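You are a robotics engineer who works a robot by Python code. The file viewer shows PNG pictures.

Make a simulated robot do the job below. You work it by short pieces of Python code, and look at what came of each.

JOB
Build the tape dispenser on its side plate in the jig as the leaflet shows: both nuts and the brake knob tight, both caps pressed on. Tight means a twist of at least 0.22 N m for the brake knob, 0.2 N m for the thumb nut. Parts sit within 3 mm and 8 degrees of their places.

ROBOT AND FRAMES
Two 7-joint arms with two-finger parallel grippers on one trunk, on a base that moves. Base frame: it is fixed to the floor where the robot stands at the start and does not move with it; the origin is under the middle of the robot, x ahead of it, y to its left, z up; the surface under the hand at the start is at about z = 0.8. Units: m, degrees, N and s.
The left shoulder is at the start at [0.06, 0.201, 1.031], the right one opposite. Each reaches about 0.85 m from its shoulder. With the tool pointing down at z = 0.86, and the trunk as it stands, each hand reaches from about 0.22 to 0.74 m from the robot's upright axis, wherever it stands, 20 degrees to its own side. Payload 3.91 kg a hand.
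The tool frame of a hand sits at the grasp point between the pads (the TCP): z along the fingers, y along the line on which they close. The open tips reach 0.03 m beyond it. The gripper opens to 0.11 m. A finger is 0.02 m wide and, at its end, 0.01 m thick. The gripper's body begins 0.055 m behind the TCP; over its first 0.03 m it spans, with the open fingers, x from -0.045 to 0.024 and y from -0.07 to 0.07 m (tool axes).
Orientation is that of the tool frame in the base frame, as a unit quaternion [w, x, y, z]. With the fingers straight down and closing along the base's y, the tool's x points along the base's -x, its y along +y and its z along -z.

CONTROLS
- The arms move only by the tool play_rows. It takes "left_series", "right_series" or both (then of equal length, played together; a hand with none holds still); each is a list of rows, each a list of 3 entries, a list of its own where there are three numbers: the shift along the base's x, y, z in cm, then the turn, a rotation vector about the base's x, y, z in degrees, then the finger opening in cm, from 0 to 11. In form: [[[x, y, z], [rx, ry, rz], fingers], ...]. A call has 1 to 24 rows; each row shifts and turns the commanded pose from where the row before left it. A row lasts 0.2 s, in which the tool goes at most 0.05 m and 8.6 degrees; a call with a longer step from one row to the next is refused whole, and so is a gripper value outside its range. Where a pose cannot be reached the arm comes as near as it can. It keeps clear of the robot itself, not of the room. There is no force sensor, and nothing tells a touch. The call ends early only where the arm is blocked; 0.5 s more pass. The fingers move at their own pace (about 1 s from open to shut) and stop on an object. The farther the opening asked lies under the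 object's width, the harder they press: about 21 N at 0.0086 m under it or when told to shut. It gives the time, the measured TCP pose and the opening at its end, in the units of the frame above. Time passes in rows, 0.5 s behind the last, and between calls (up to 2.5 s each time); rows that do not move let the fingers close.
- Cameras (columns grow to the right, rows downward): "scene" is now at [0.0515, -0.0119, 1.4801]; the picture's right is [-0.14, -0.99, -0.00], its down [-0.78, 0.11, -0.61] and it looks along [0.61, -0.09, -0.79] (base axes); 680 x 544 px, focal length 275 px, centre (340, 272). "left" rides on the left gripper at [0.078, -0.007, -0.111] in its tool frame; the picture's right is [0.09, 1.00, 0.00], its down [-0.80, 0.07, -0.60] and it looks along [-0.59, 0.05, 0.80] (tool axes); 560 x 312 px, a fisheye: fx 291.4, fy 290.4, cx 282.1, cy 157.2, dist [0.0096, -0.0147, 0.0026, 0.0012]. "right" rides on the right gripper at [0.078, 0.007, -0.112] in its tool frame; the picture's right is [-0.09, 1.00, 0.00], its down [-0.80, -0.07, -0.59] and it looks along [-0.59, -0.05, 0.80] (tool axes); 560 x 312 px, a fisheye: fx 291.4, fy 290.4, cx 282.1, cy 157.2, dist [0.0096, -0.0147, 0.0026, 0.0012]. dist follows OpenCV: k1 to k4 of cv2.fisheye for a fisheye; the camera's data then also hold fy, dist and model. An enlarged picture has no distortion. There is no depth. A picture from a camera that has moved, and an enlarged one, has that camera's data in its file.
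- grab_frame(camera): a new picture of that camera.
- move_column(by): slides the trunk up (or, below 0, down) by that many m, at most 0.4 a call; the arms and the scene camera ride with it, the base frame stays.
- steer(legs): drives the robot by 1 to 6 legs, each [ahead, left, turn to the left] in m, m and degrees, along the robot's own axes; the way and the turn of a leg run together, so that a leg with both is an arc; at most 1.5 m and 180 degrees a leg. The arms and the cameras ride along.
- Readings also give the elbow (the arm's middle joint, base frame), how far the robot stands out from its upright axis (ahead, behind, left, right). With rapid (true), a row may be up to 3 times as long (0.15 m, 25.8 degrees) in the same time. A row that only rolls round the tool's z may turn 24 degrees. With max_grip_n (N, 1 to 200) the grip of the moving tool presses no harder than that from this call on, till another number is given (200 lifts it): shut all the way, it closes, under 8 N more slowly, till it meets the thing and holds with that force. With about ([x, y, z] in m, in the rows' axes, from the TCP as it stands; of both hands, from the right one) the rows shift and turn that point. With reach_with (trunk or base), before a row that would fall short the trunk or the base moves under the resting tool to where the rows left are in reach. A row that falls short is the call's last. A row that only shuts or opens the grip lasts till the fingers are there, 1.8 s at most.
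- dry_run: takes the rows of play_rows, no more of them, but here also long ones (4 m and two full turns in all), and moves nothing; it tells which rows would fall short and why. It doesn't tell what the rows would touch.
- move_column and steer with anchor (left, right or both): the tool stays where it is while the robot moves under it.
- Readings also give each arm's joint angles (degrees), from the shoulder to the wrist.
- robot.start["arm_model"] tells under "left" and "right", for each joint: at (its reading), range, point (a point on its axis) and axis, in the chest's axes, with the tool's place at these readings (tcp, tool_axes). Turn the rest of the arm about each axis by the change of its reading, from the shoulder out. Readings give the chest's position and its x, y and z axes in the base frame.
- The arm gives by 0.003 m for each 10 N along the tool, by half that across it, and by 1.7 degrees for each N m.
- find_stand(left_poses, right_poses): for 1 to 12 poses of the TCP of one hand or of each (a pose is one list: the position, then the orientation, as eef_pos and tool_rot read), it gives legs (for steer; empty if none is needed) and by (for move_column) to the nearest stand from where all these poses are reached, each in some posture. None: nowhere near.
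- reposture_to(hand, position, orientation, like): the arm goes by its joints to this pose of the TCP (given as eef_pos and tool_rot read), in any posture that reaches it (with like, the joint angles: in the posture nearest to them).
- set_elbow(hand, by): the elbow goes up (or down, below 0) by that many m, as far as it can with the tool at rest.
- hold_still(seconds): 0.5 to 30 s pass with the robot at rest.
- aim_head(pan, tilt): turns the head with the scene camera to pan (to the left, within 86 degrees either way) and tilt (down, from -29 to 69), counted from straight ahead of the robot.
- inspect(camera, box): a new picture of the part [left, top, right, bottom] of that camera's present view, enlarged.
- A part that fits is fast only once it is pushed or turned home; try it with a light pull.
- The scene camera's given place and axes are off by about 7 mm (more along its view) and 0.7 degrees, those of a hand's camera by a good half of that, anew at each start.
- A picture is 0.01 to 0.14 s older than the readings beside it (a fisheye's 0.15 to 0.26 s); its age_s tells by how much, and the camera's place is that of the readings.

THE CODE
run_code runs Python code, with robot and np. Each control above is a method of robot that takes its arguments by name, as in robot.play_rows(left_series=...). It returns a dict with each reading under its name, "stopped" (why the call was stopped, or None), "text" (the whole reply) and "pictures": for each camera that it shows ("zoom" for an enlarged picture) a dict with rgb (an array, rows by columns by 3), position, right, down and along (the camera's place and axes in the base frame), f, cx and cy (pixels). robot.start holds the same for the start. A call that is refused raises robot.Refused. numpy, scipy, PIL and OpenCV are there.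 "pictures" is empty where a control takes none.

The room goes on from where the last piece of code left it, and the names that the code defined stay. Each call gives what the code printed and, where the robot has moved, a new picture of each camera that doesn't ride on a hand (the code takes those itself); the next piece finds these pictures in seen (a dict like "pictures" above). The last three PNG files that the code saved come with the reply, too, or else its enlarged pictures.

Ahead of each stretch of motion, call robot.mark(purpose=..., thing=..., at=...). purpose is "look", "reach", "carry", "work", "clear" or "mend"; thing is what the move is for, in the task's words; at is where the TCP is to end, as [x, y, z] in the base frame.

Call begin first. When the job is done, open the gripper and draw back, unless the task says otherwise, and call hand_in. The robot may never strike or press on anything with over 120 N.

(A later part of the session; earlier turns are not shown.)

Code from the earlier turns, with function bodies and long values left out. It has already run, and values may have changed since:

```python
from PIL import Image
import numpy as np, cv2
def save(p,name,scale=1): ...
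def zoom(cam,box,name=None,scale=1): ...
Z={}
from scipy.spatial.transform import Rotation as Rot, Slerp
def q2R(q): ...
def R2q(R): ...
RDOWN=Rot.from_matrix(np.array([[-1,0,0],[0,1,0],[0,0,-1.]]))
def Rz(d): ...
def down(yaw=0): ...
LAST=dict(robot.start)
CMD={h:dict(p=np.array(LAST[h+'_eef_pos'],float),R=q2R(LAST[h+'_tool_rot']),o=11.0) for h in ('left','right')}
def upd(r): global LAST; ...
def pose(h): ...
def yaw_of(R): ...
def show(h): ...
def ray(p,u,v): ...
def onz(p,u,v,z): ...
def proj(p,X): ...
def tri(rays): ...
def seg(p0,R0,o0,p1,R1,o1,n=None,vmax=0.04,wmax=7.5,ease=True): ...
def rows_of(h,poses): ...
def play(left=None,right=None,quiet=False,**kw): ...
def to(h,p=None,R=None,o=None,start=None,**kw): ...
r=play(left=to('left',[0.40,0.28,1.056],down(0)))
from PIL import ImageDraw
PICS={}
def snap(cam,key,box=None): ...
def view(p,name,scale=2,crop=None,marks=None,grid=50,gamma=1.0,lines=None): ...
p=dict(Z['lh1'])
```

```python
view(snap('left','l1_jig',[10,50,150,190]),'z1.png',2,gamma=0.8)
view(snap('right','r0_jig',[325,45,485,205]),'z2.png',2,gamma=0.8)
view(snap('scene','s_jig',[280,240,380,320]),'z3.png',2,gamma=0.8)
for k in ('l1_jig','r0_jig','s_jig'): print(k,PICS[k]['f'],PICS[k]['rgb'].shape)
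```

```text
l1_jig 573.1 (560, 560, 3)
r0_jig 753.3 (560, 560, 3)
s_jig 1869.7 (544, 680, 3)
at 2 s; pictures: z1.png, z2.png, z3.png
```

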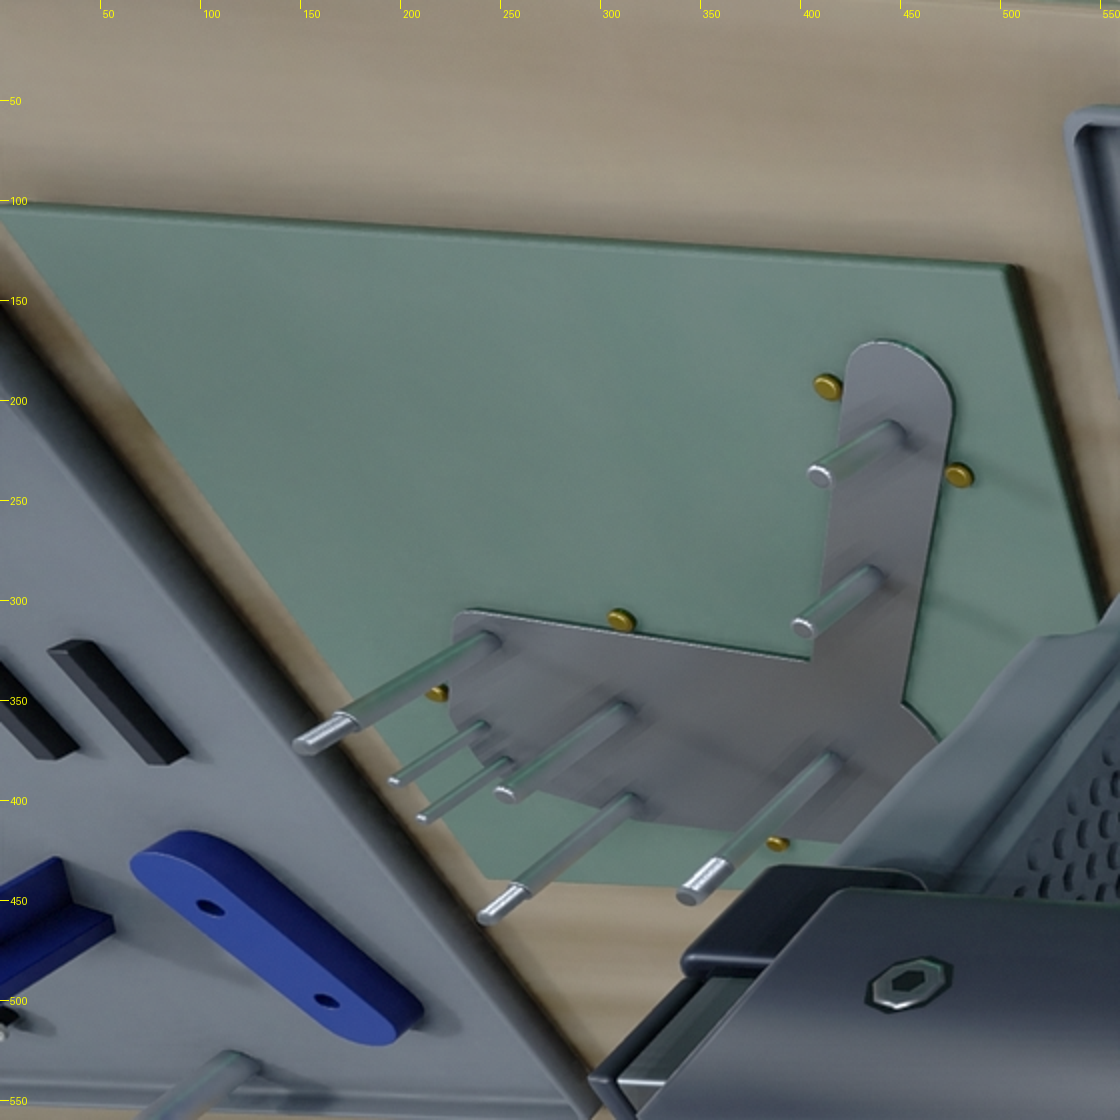

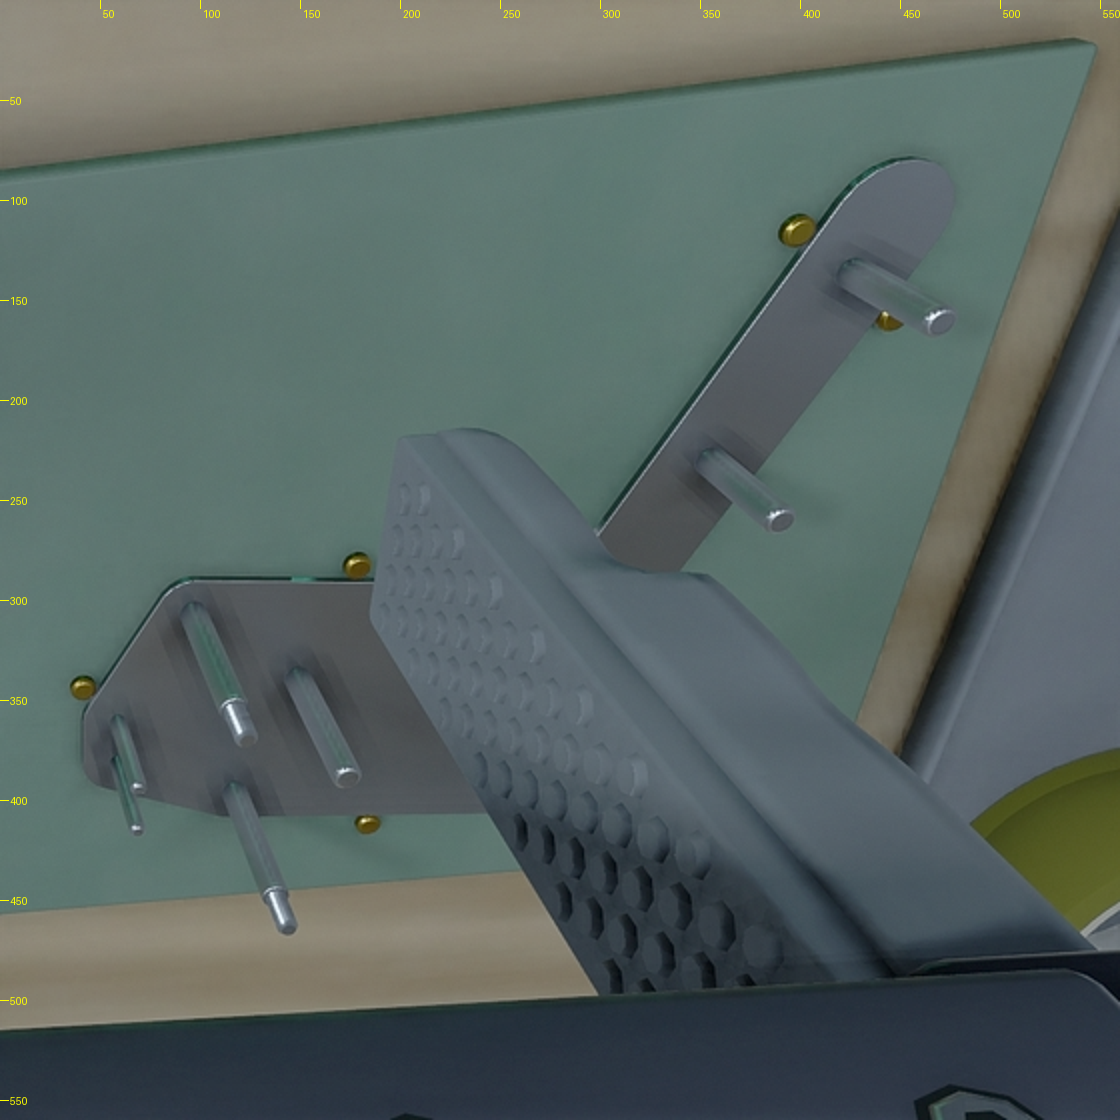

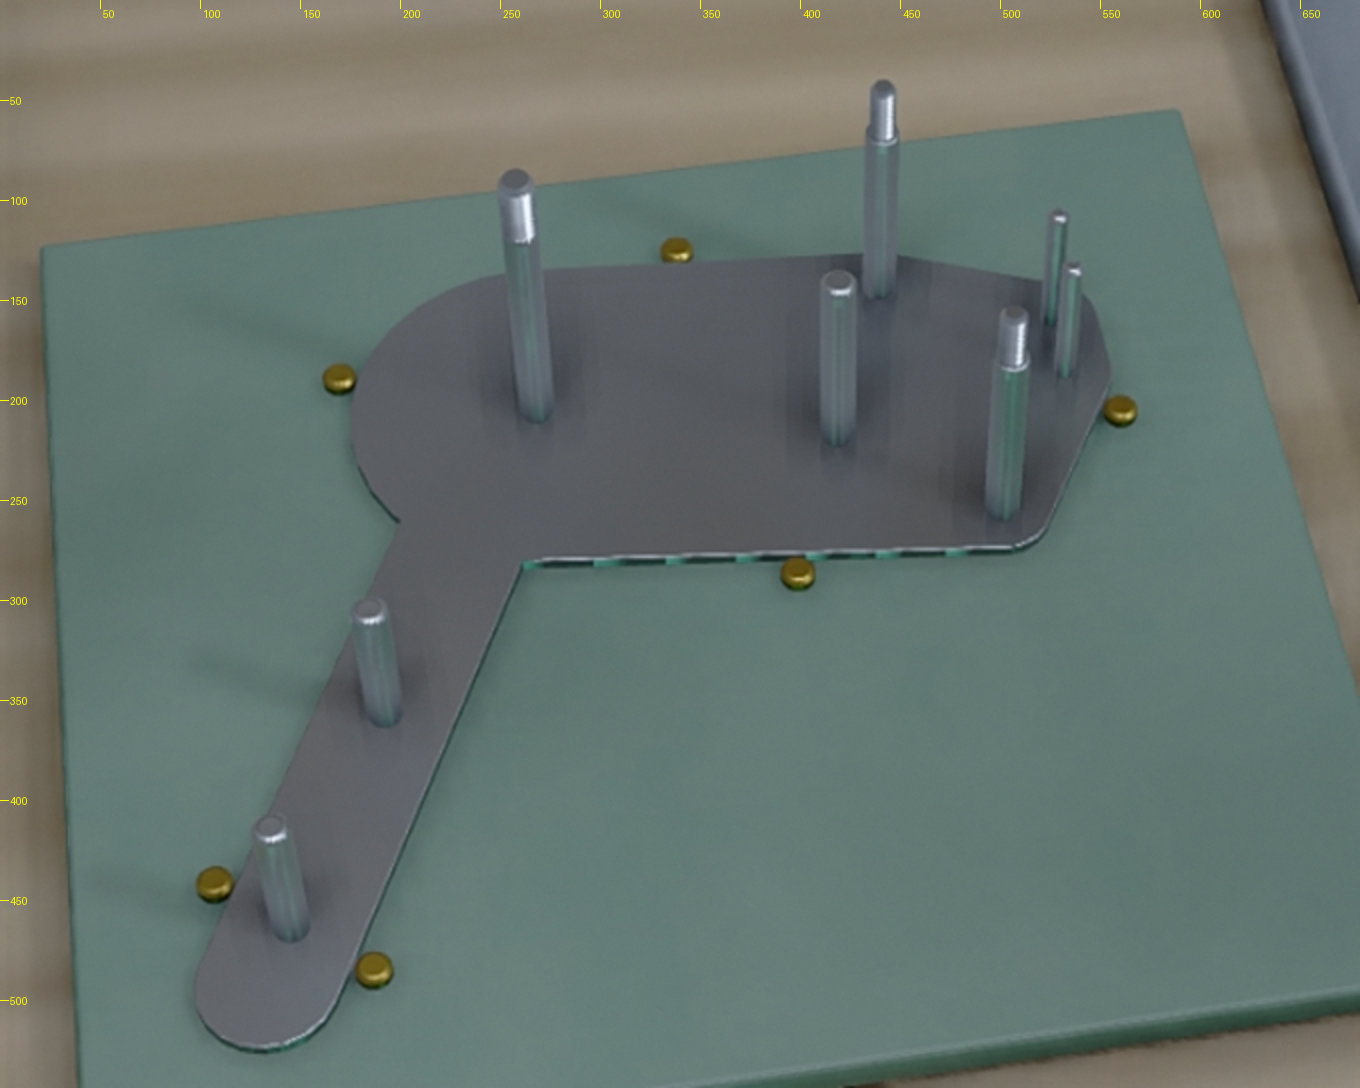

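```python
from scipy.optimize import least_squares
OBS=[]
def add(key,scale,d,crop=(0,0),sig=1.0):
    global OBS
    for n,(X,Y) in d.items():
        OBS=[o for o in OBS if not(o[0]==key and o[1]==n)]
        OBS.append((key,n,crop[0]+(X+0.5)/scale,crop[1]+(Y+0.5)/scale,sig))
add('s_jig',2,dict(H1=(270,826),H2=(370,607),AX=(516,178),M=(839,279),F=(883,87),N=(1014,313),P1=(1074,266),P2=(1059,213),b1=(214,881),b2=(374,967),b3=(798,570),b4=(1121,407),b5=(677,247),b6=(339,375)))
add('l1_jig',2,dict(H1=(819,476),H2=(803,628),AX=(688,898),M=(505,795),F=(486,919),N=(303,748),P1=(394,782),P2=(422,819),b2=(826,386),b1=(959,475),b3=(620,620),b5=(777,844)))
add('r0_jig',2,dict(H1=(940,321),H2=(781,520),M=(347,777),F=(289,929),N=(247,740),P1=(138,789),P2=(137,831),b2=(798,230),b3=(357,566),b4=(83,688),b5=(368,825)))
add('l0_R',2,dict(N=(779,233),M=(931,292),P1=(811,286),P2=(827,323),b3=(1015,137)))
for n in ['H1','H2','AX','M','F','N','P1','P2','b1','b2','b3','b4','b5']:
    X,e=tri([ray(PICS[o[0]],o[2],o[3]) for o in OBS if o[1]==n]); print(n,X.round(4),np.round(np.array(e)*1000,1))
view(snap('right','r0_trayA',[85,60,205,180]),'z1.png',2,gamma=0.8)
view(snap('right','r0_trayB',[155,60,305,215]),'z2.png',2,gamma=0.8)
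view(snap('scene','s_trayR',[375,215,515,327]),'z3.png',2,gamma=0.8)
```

```text
H1 [0.4546 0.0452 0.8607] [9.6 4.1 6.5]
H2 [0.5047 0.0228 0.8605] [10.3  4.   7.2]
AX [ 0.5909 -0.0241  0.8861] [5.1 5.1]
M [ 0.5689 -0.0842  0.8736] [11.1  3.2  7.3  3.3]
F [ 0.61   -0.0993  0.8875] [11.3  3.6  8.7]
N [ 0.544  -0.1175  0.8867] [11.1  2.8  7.1  2.8]
P1 [ 0.581  -0.1387  0.8559] [11.6  2.8  7.5  3.3]
P2 [ 0.5966 -0.1382  0.8562] [11.7  3.   7.6  3.1]
b1 [0.4743 0.0543 0.8054] [3.9 3.9]
b2 [0.443  0.0291 0.8222] [9.5 4.1 6.4]
b3 [ 0.5325 -0.0703  0.8202] [11.   3.1  7.   4. ]
b4 [ 0.553  -0.1496  0.8366] [8.3 8.3]
b5 [ 0.6277 -0.0537  0.8209] [11.6  3.7  8.7]
at 2 s; pictures: z1.png, z2.png, z3.png
```

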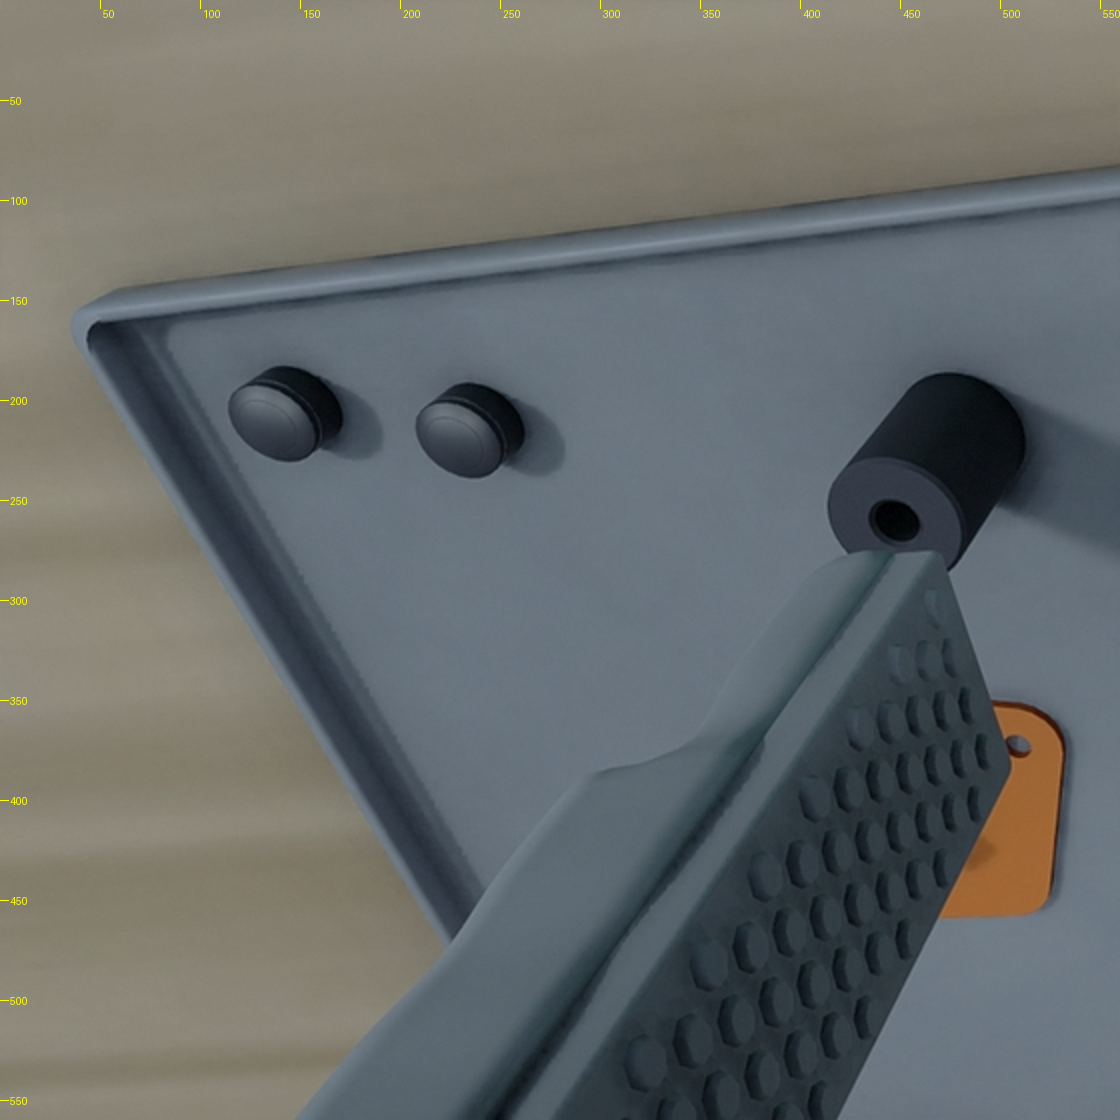

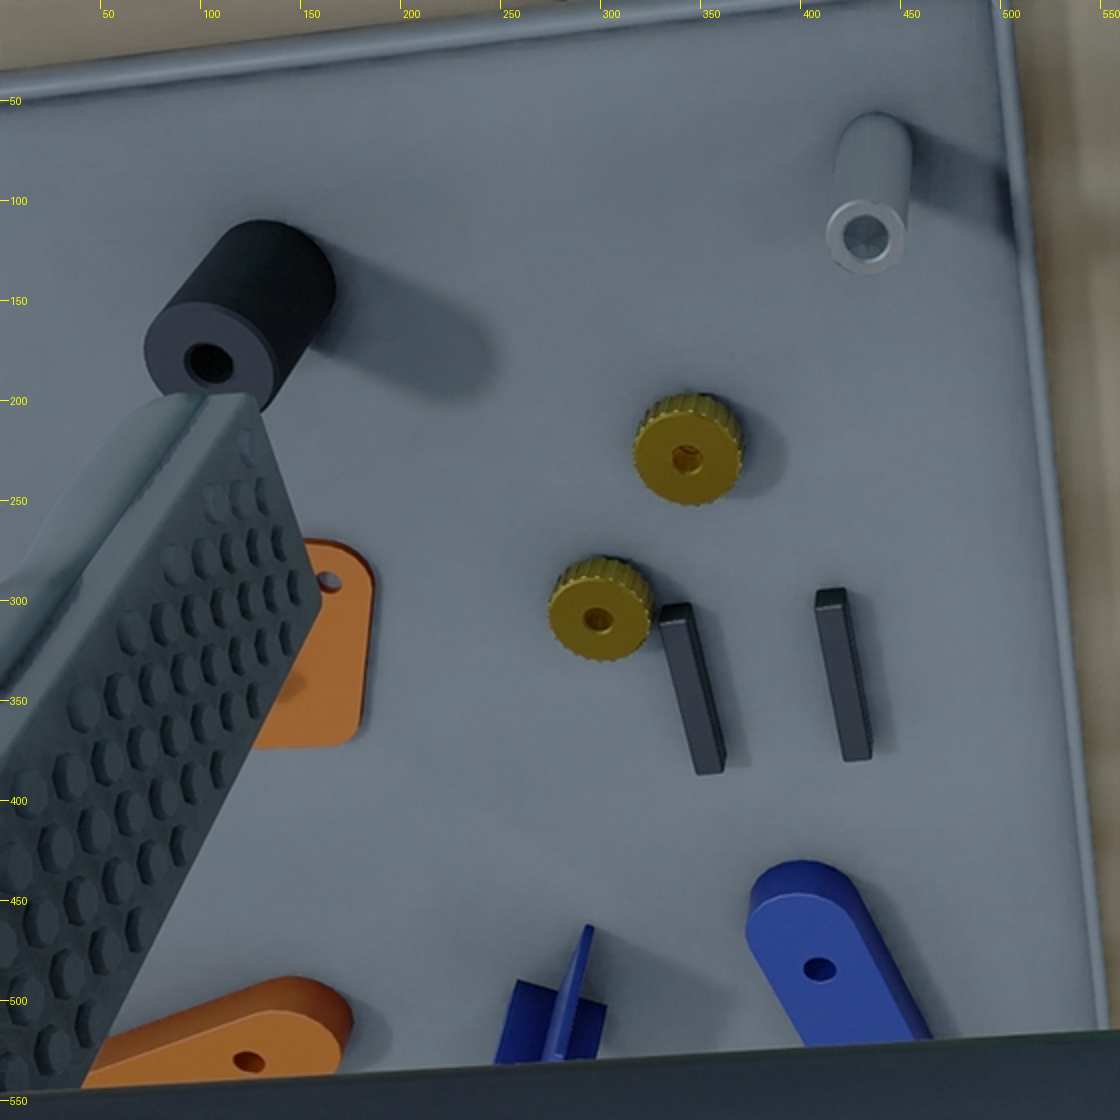

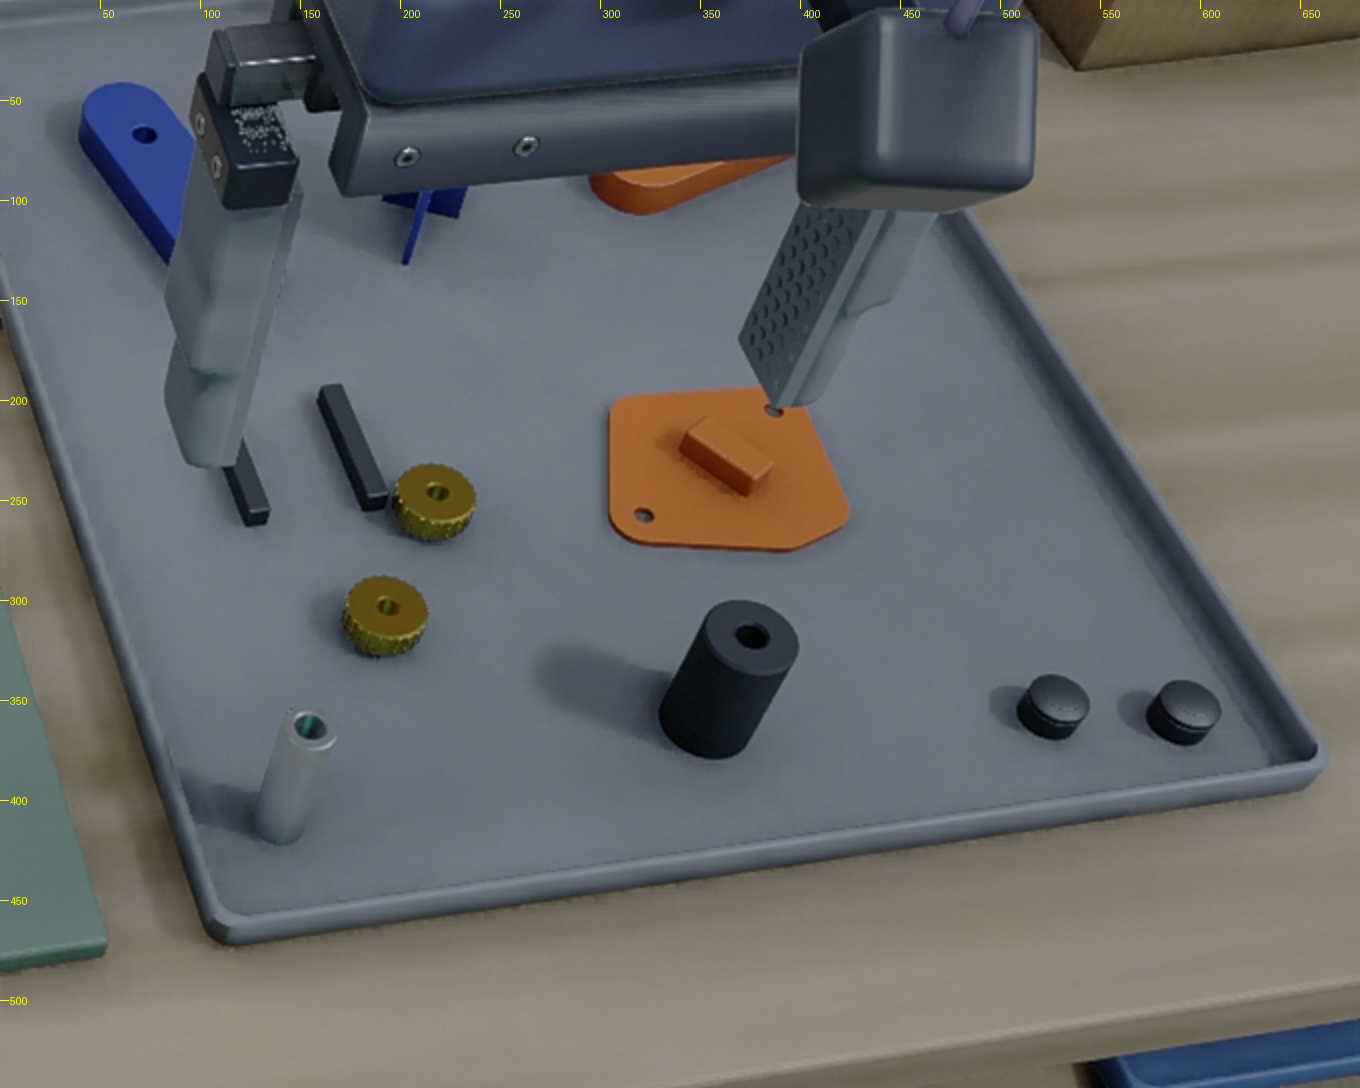

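```python
add('r0_trayB',2,dict(RO=(209,363),T1=(866,237),NU1=(687,459),NU2=(598,620),C1=(329,581),BL1=(820,969),OR1=(249,1061)))
add('r0_trayA',2,dict(RO=(895,520),C1=(1018,746)))
add('r0_trayA',2,dict(CA1=(463,437),CA2=(273,420)),sig=3)
add('s_trayR',2,dict(RO=(752,636),T1=(311,727),NU1=(388,606),NU2=(437,492),C1=(644,515),C2=(774,409),BL2=(145,134)))
add('s_trayR',2,dict(CA1=(1056,697),CA2=(1187,703)),sig=3)
add('l0_R',2,dict(NU1=(314,40),NU2=(307,152),C1=(115,98),C2=(27,182),BL1=(580,423),BL2=(666,514),OR1=(200,438)))
add('l1_jig',2,dict(BL1=(210,908),BL2=(326,1001)))
def tool2w(p,X): return p['tp']+p['tR'].apply(X)
def tipmarks(p):
    o=p['open']/2
    return proj(p,tool2w(p,np.array([[sx*0.01,sy*o,0.03] for sx in(-1,1) for sy in (-1,1)])))-0.5
p=snap('right','r0_fa',[140,95,220,175]); view(p,'z1.png',2,marks=tipmarks(p),gamma=0.7)
p=snap('right','r0_fb',[370,80,450,160]); view(p,'z2.png',2,marks=tipmarks(p),gamma=0.7)
p=snap('scene','s_rf',[385,215,485,295]); q=PICS['r0_fa']; o=q['open']/2
view(p,'z3.png',2,marks=proj(p,tool2w(q,np.array([[sx*0.01,sy*o,0.03] for sx in(-1,1) for sy in (-1,1)])))-0.5,gamma=0.7)
```

```text
at 2 s; pictures: z1.png, z2.png, z3.png
```

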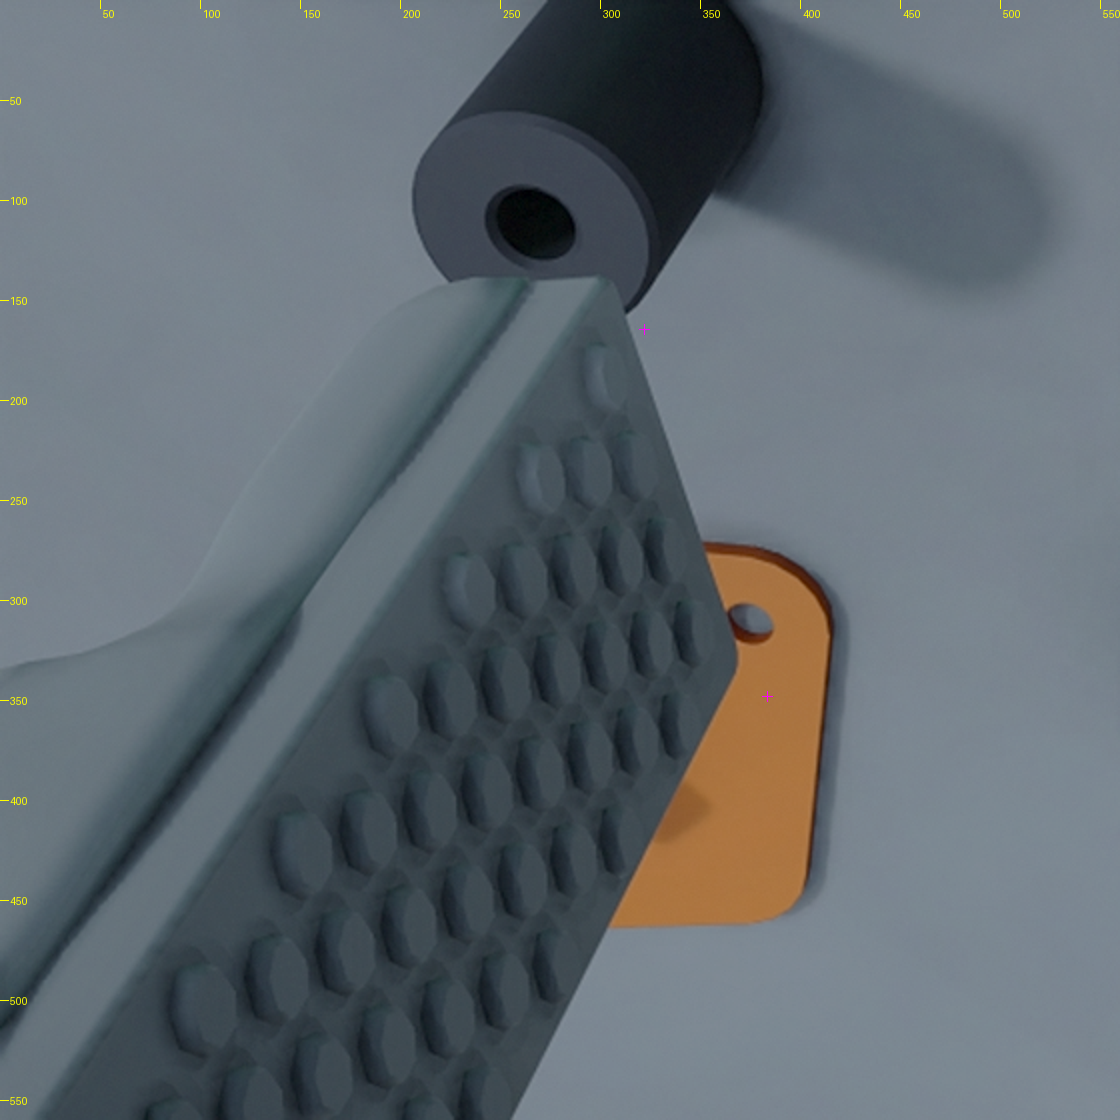

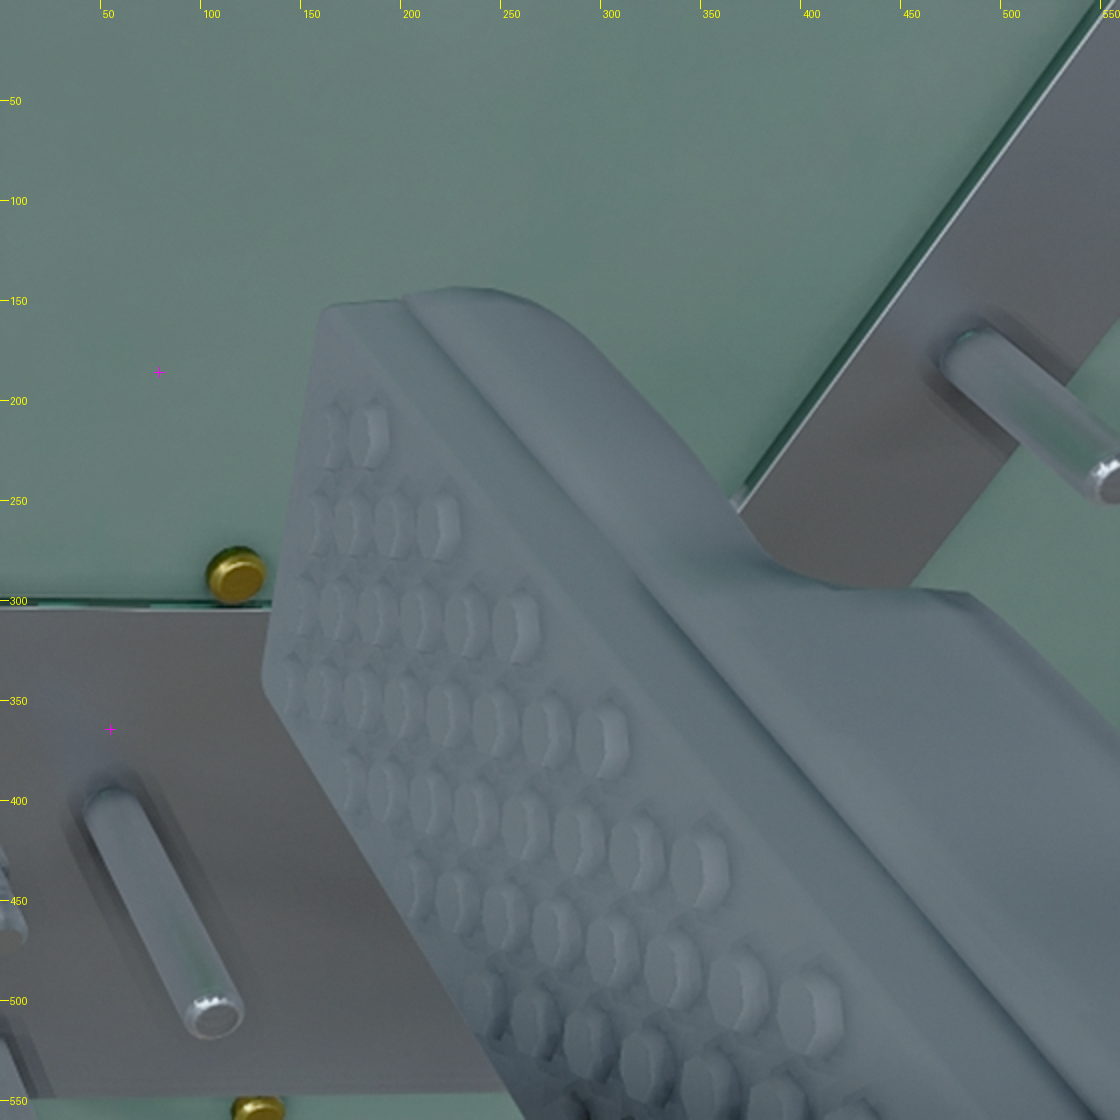

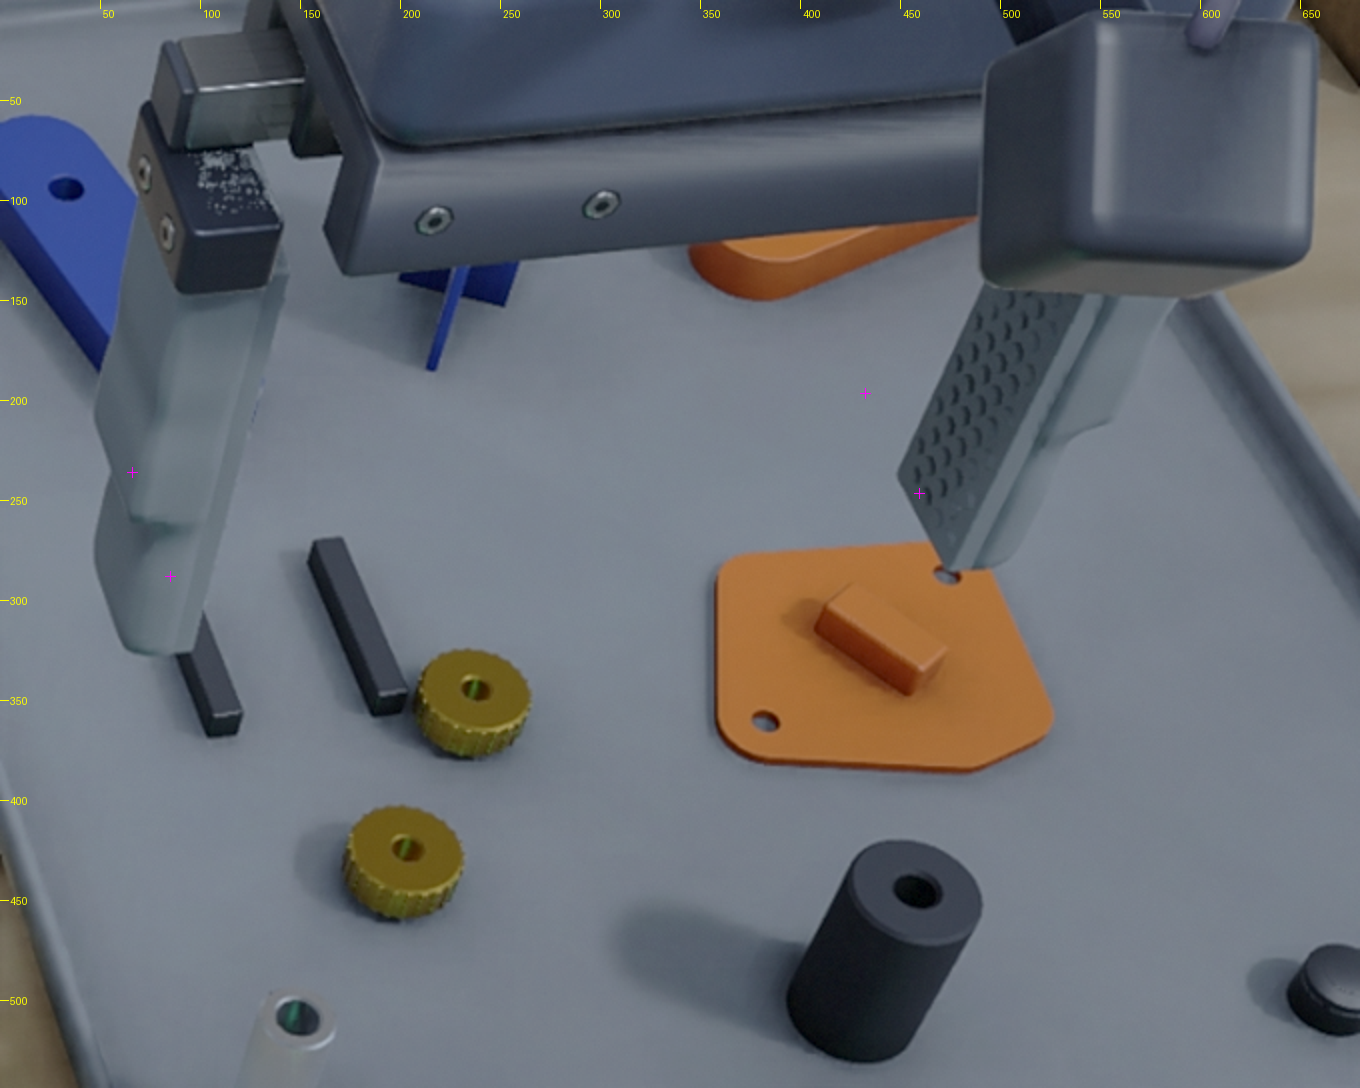

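```python
add('r0_fa',2,{'tip:right:+-':(607,277),'tip:right:--':(740,660),'RO':(533,222)},sig=1.5)
add('r0_fb',2,{'tip:right:++':(322,307),'tip:right:-+':(261,682),'M':(215,1019),'b3':(237,581)},sig=1.5)
add('s_rf',2,{'tip:right:+-':(948,571),'tip:right:--':(897,476),'tip:right:++':(192,652)},sig=1.5)
PICS['s_rf']['tools']={'right':(PICS['r0_fa']['tp'],PICS['r0_fa']['tR'],PICS['r0_fa']['open'])}
p=snap('left','l1_fa',[130,80,210,160]); view(p,'z1.png',2,marks=tipmarks(p),gamma=0.7)
p=snap('left','l1_fb',[350,90,430,170]); view(p,'z2.png',2,marks=tipmarks(p),gamma=0.7)
p=snap('scene','s_lf',[115,232,275,360]); q=PICS['l1_fa']; o=q['open']/2
PICS['s_lf']['tools']={'left':(q['tp'],q['tR'],q['open'])}
view(p,'z3.png',2,marks=proj(p,tool2w(q,np.array([[sx*0.01,sy*o,0.03] for sx in(-1,1) for sy in (-1,1)])))-0.5,gamma=0.7)
```

```text
at 2 s; pictures: z1.png, z2.png, z3.png
```

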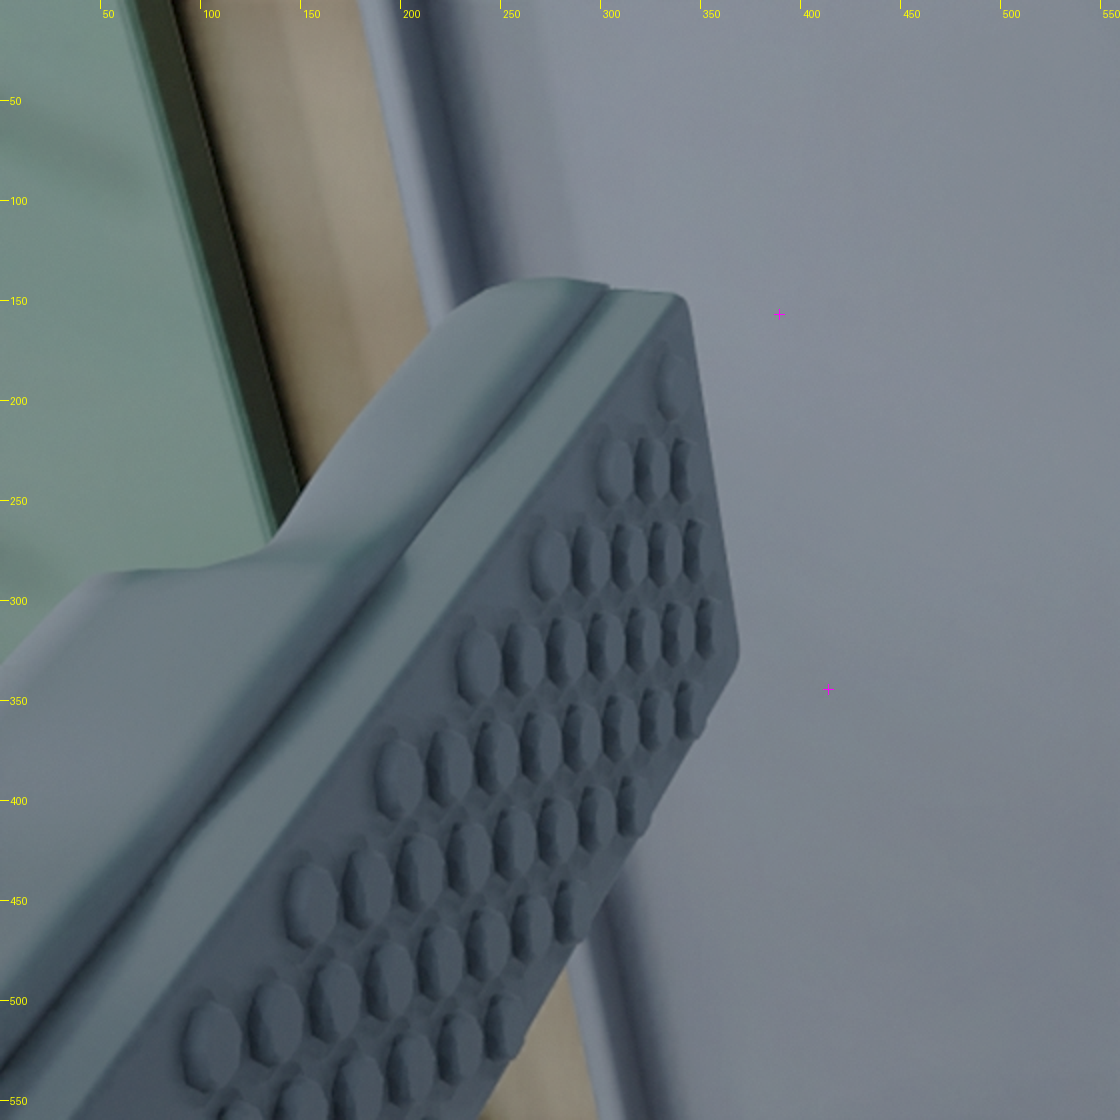

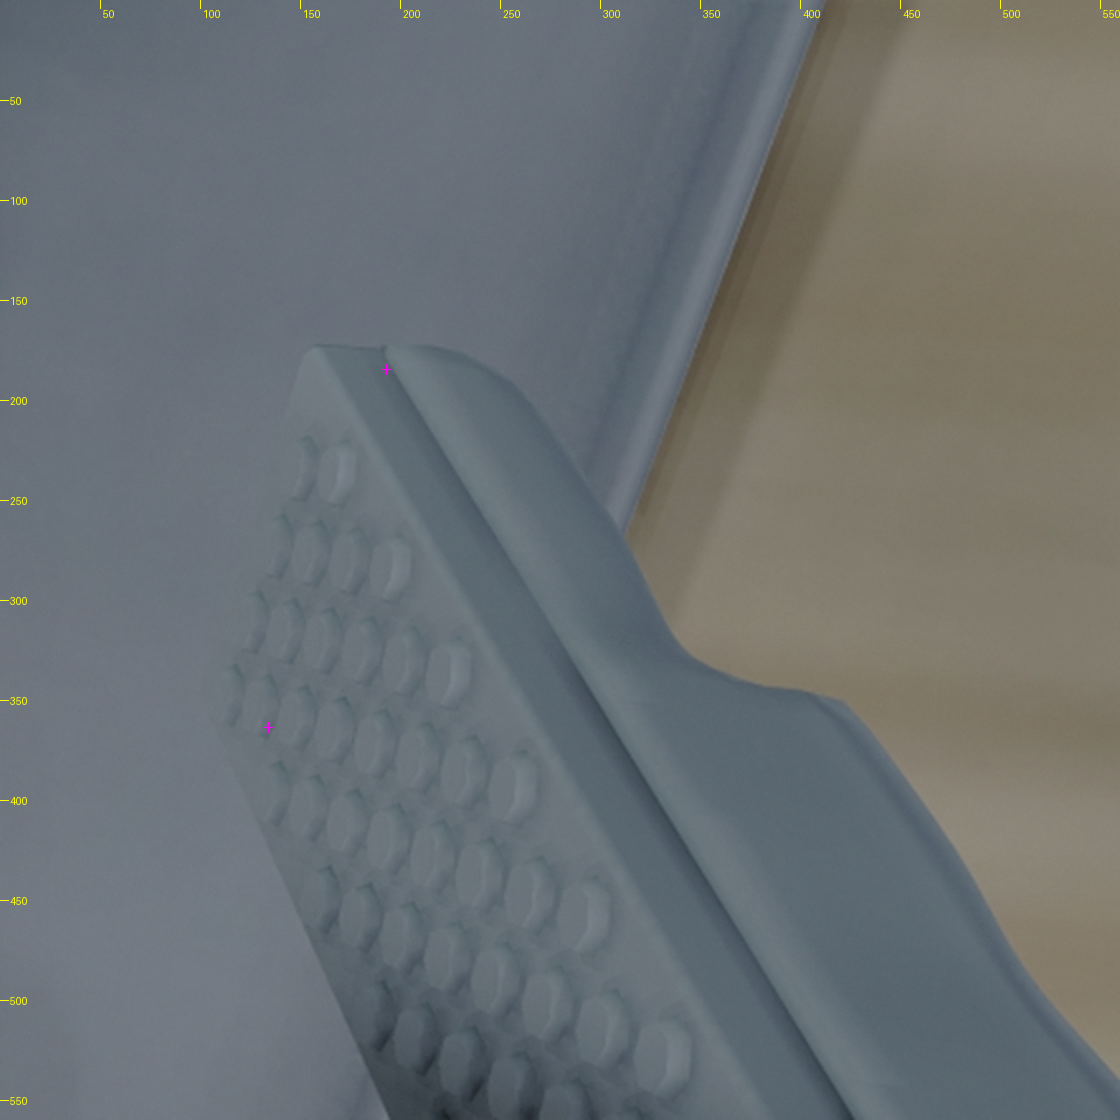

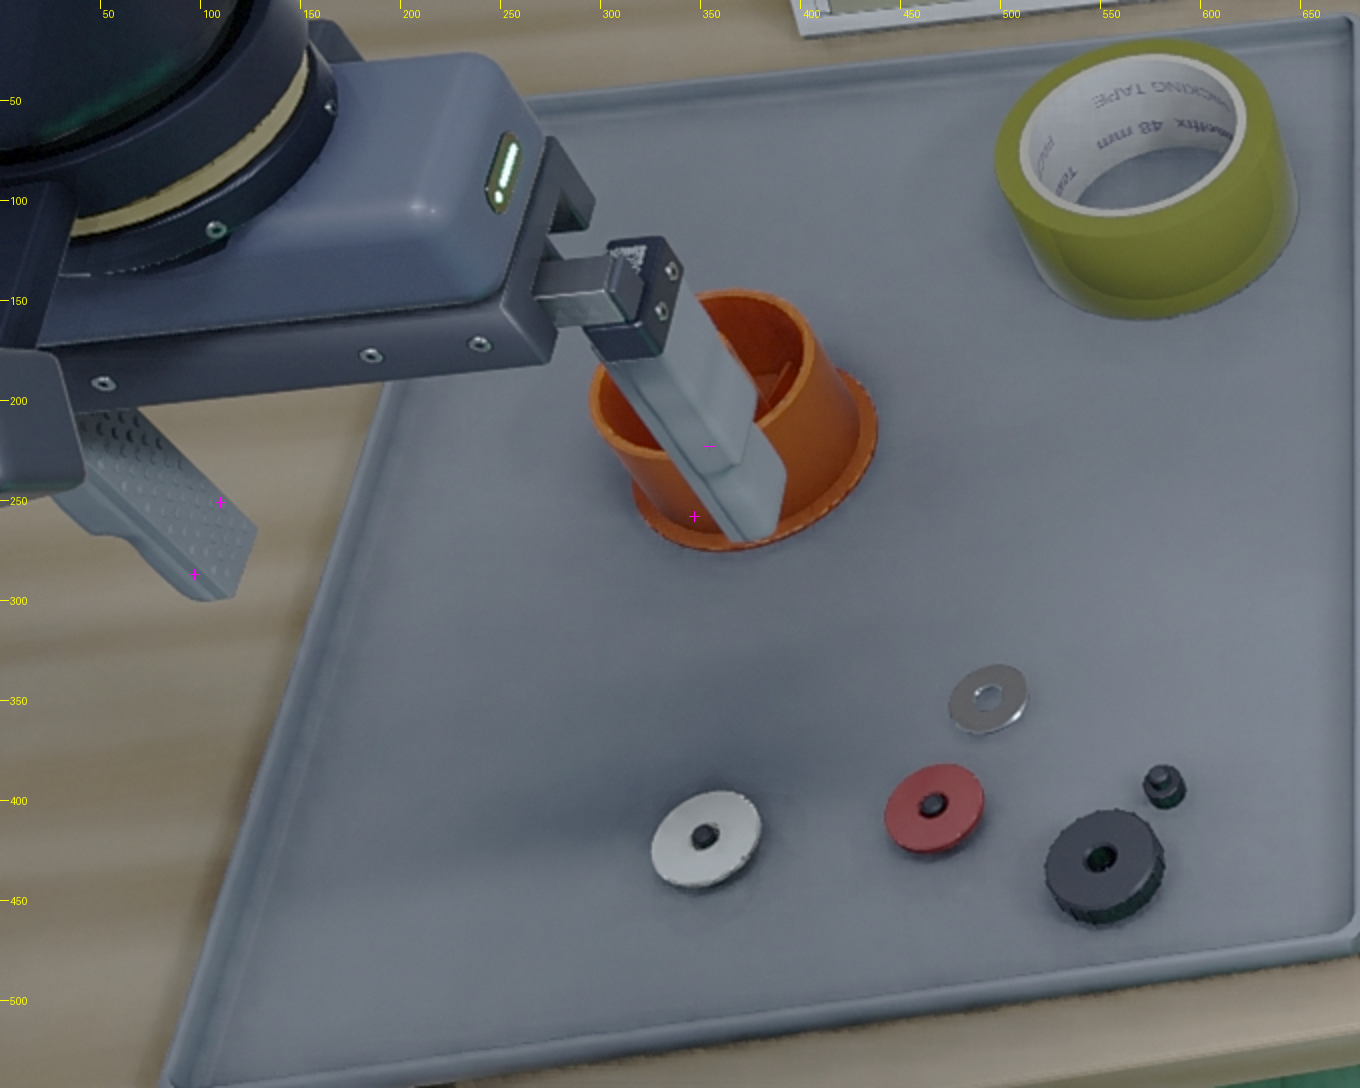

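```python
view(snap('left','l1_wash',[185,5,335,110]),'z1.png',2,gamma=0.8)
view(snap('left','l1_hub',[260,120,350,200]),'z2.png',2,gamma=0.8)
view(snap('right','r0_L',[460,20,560,200]),'z3.png',2,gamma=0.8)
```

```text
at 2 s; pictures: z1.png, z2.png, z3.png
```

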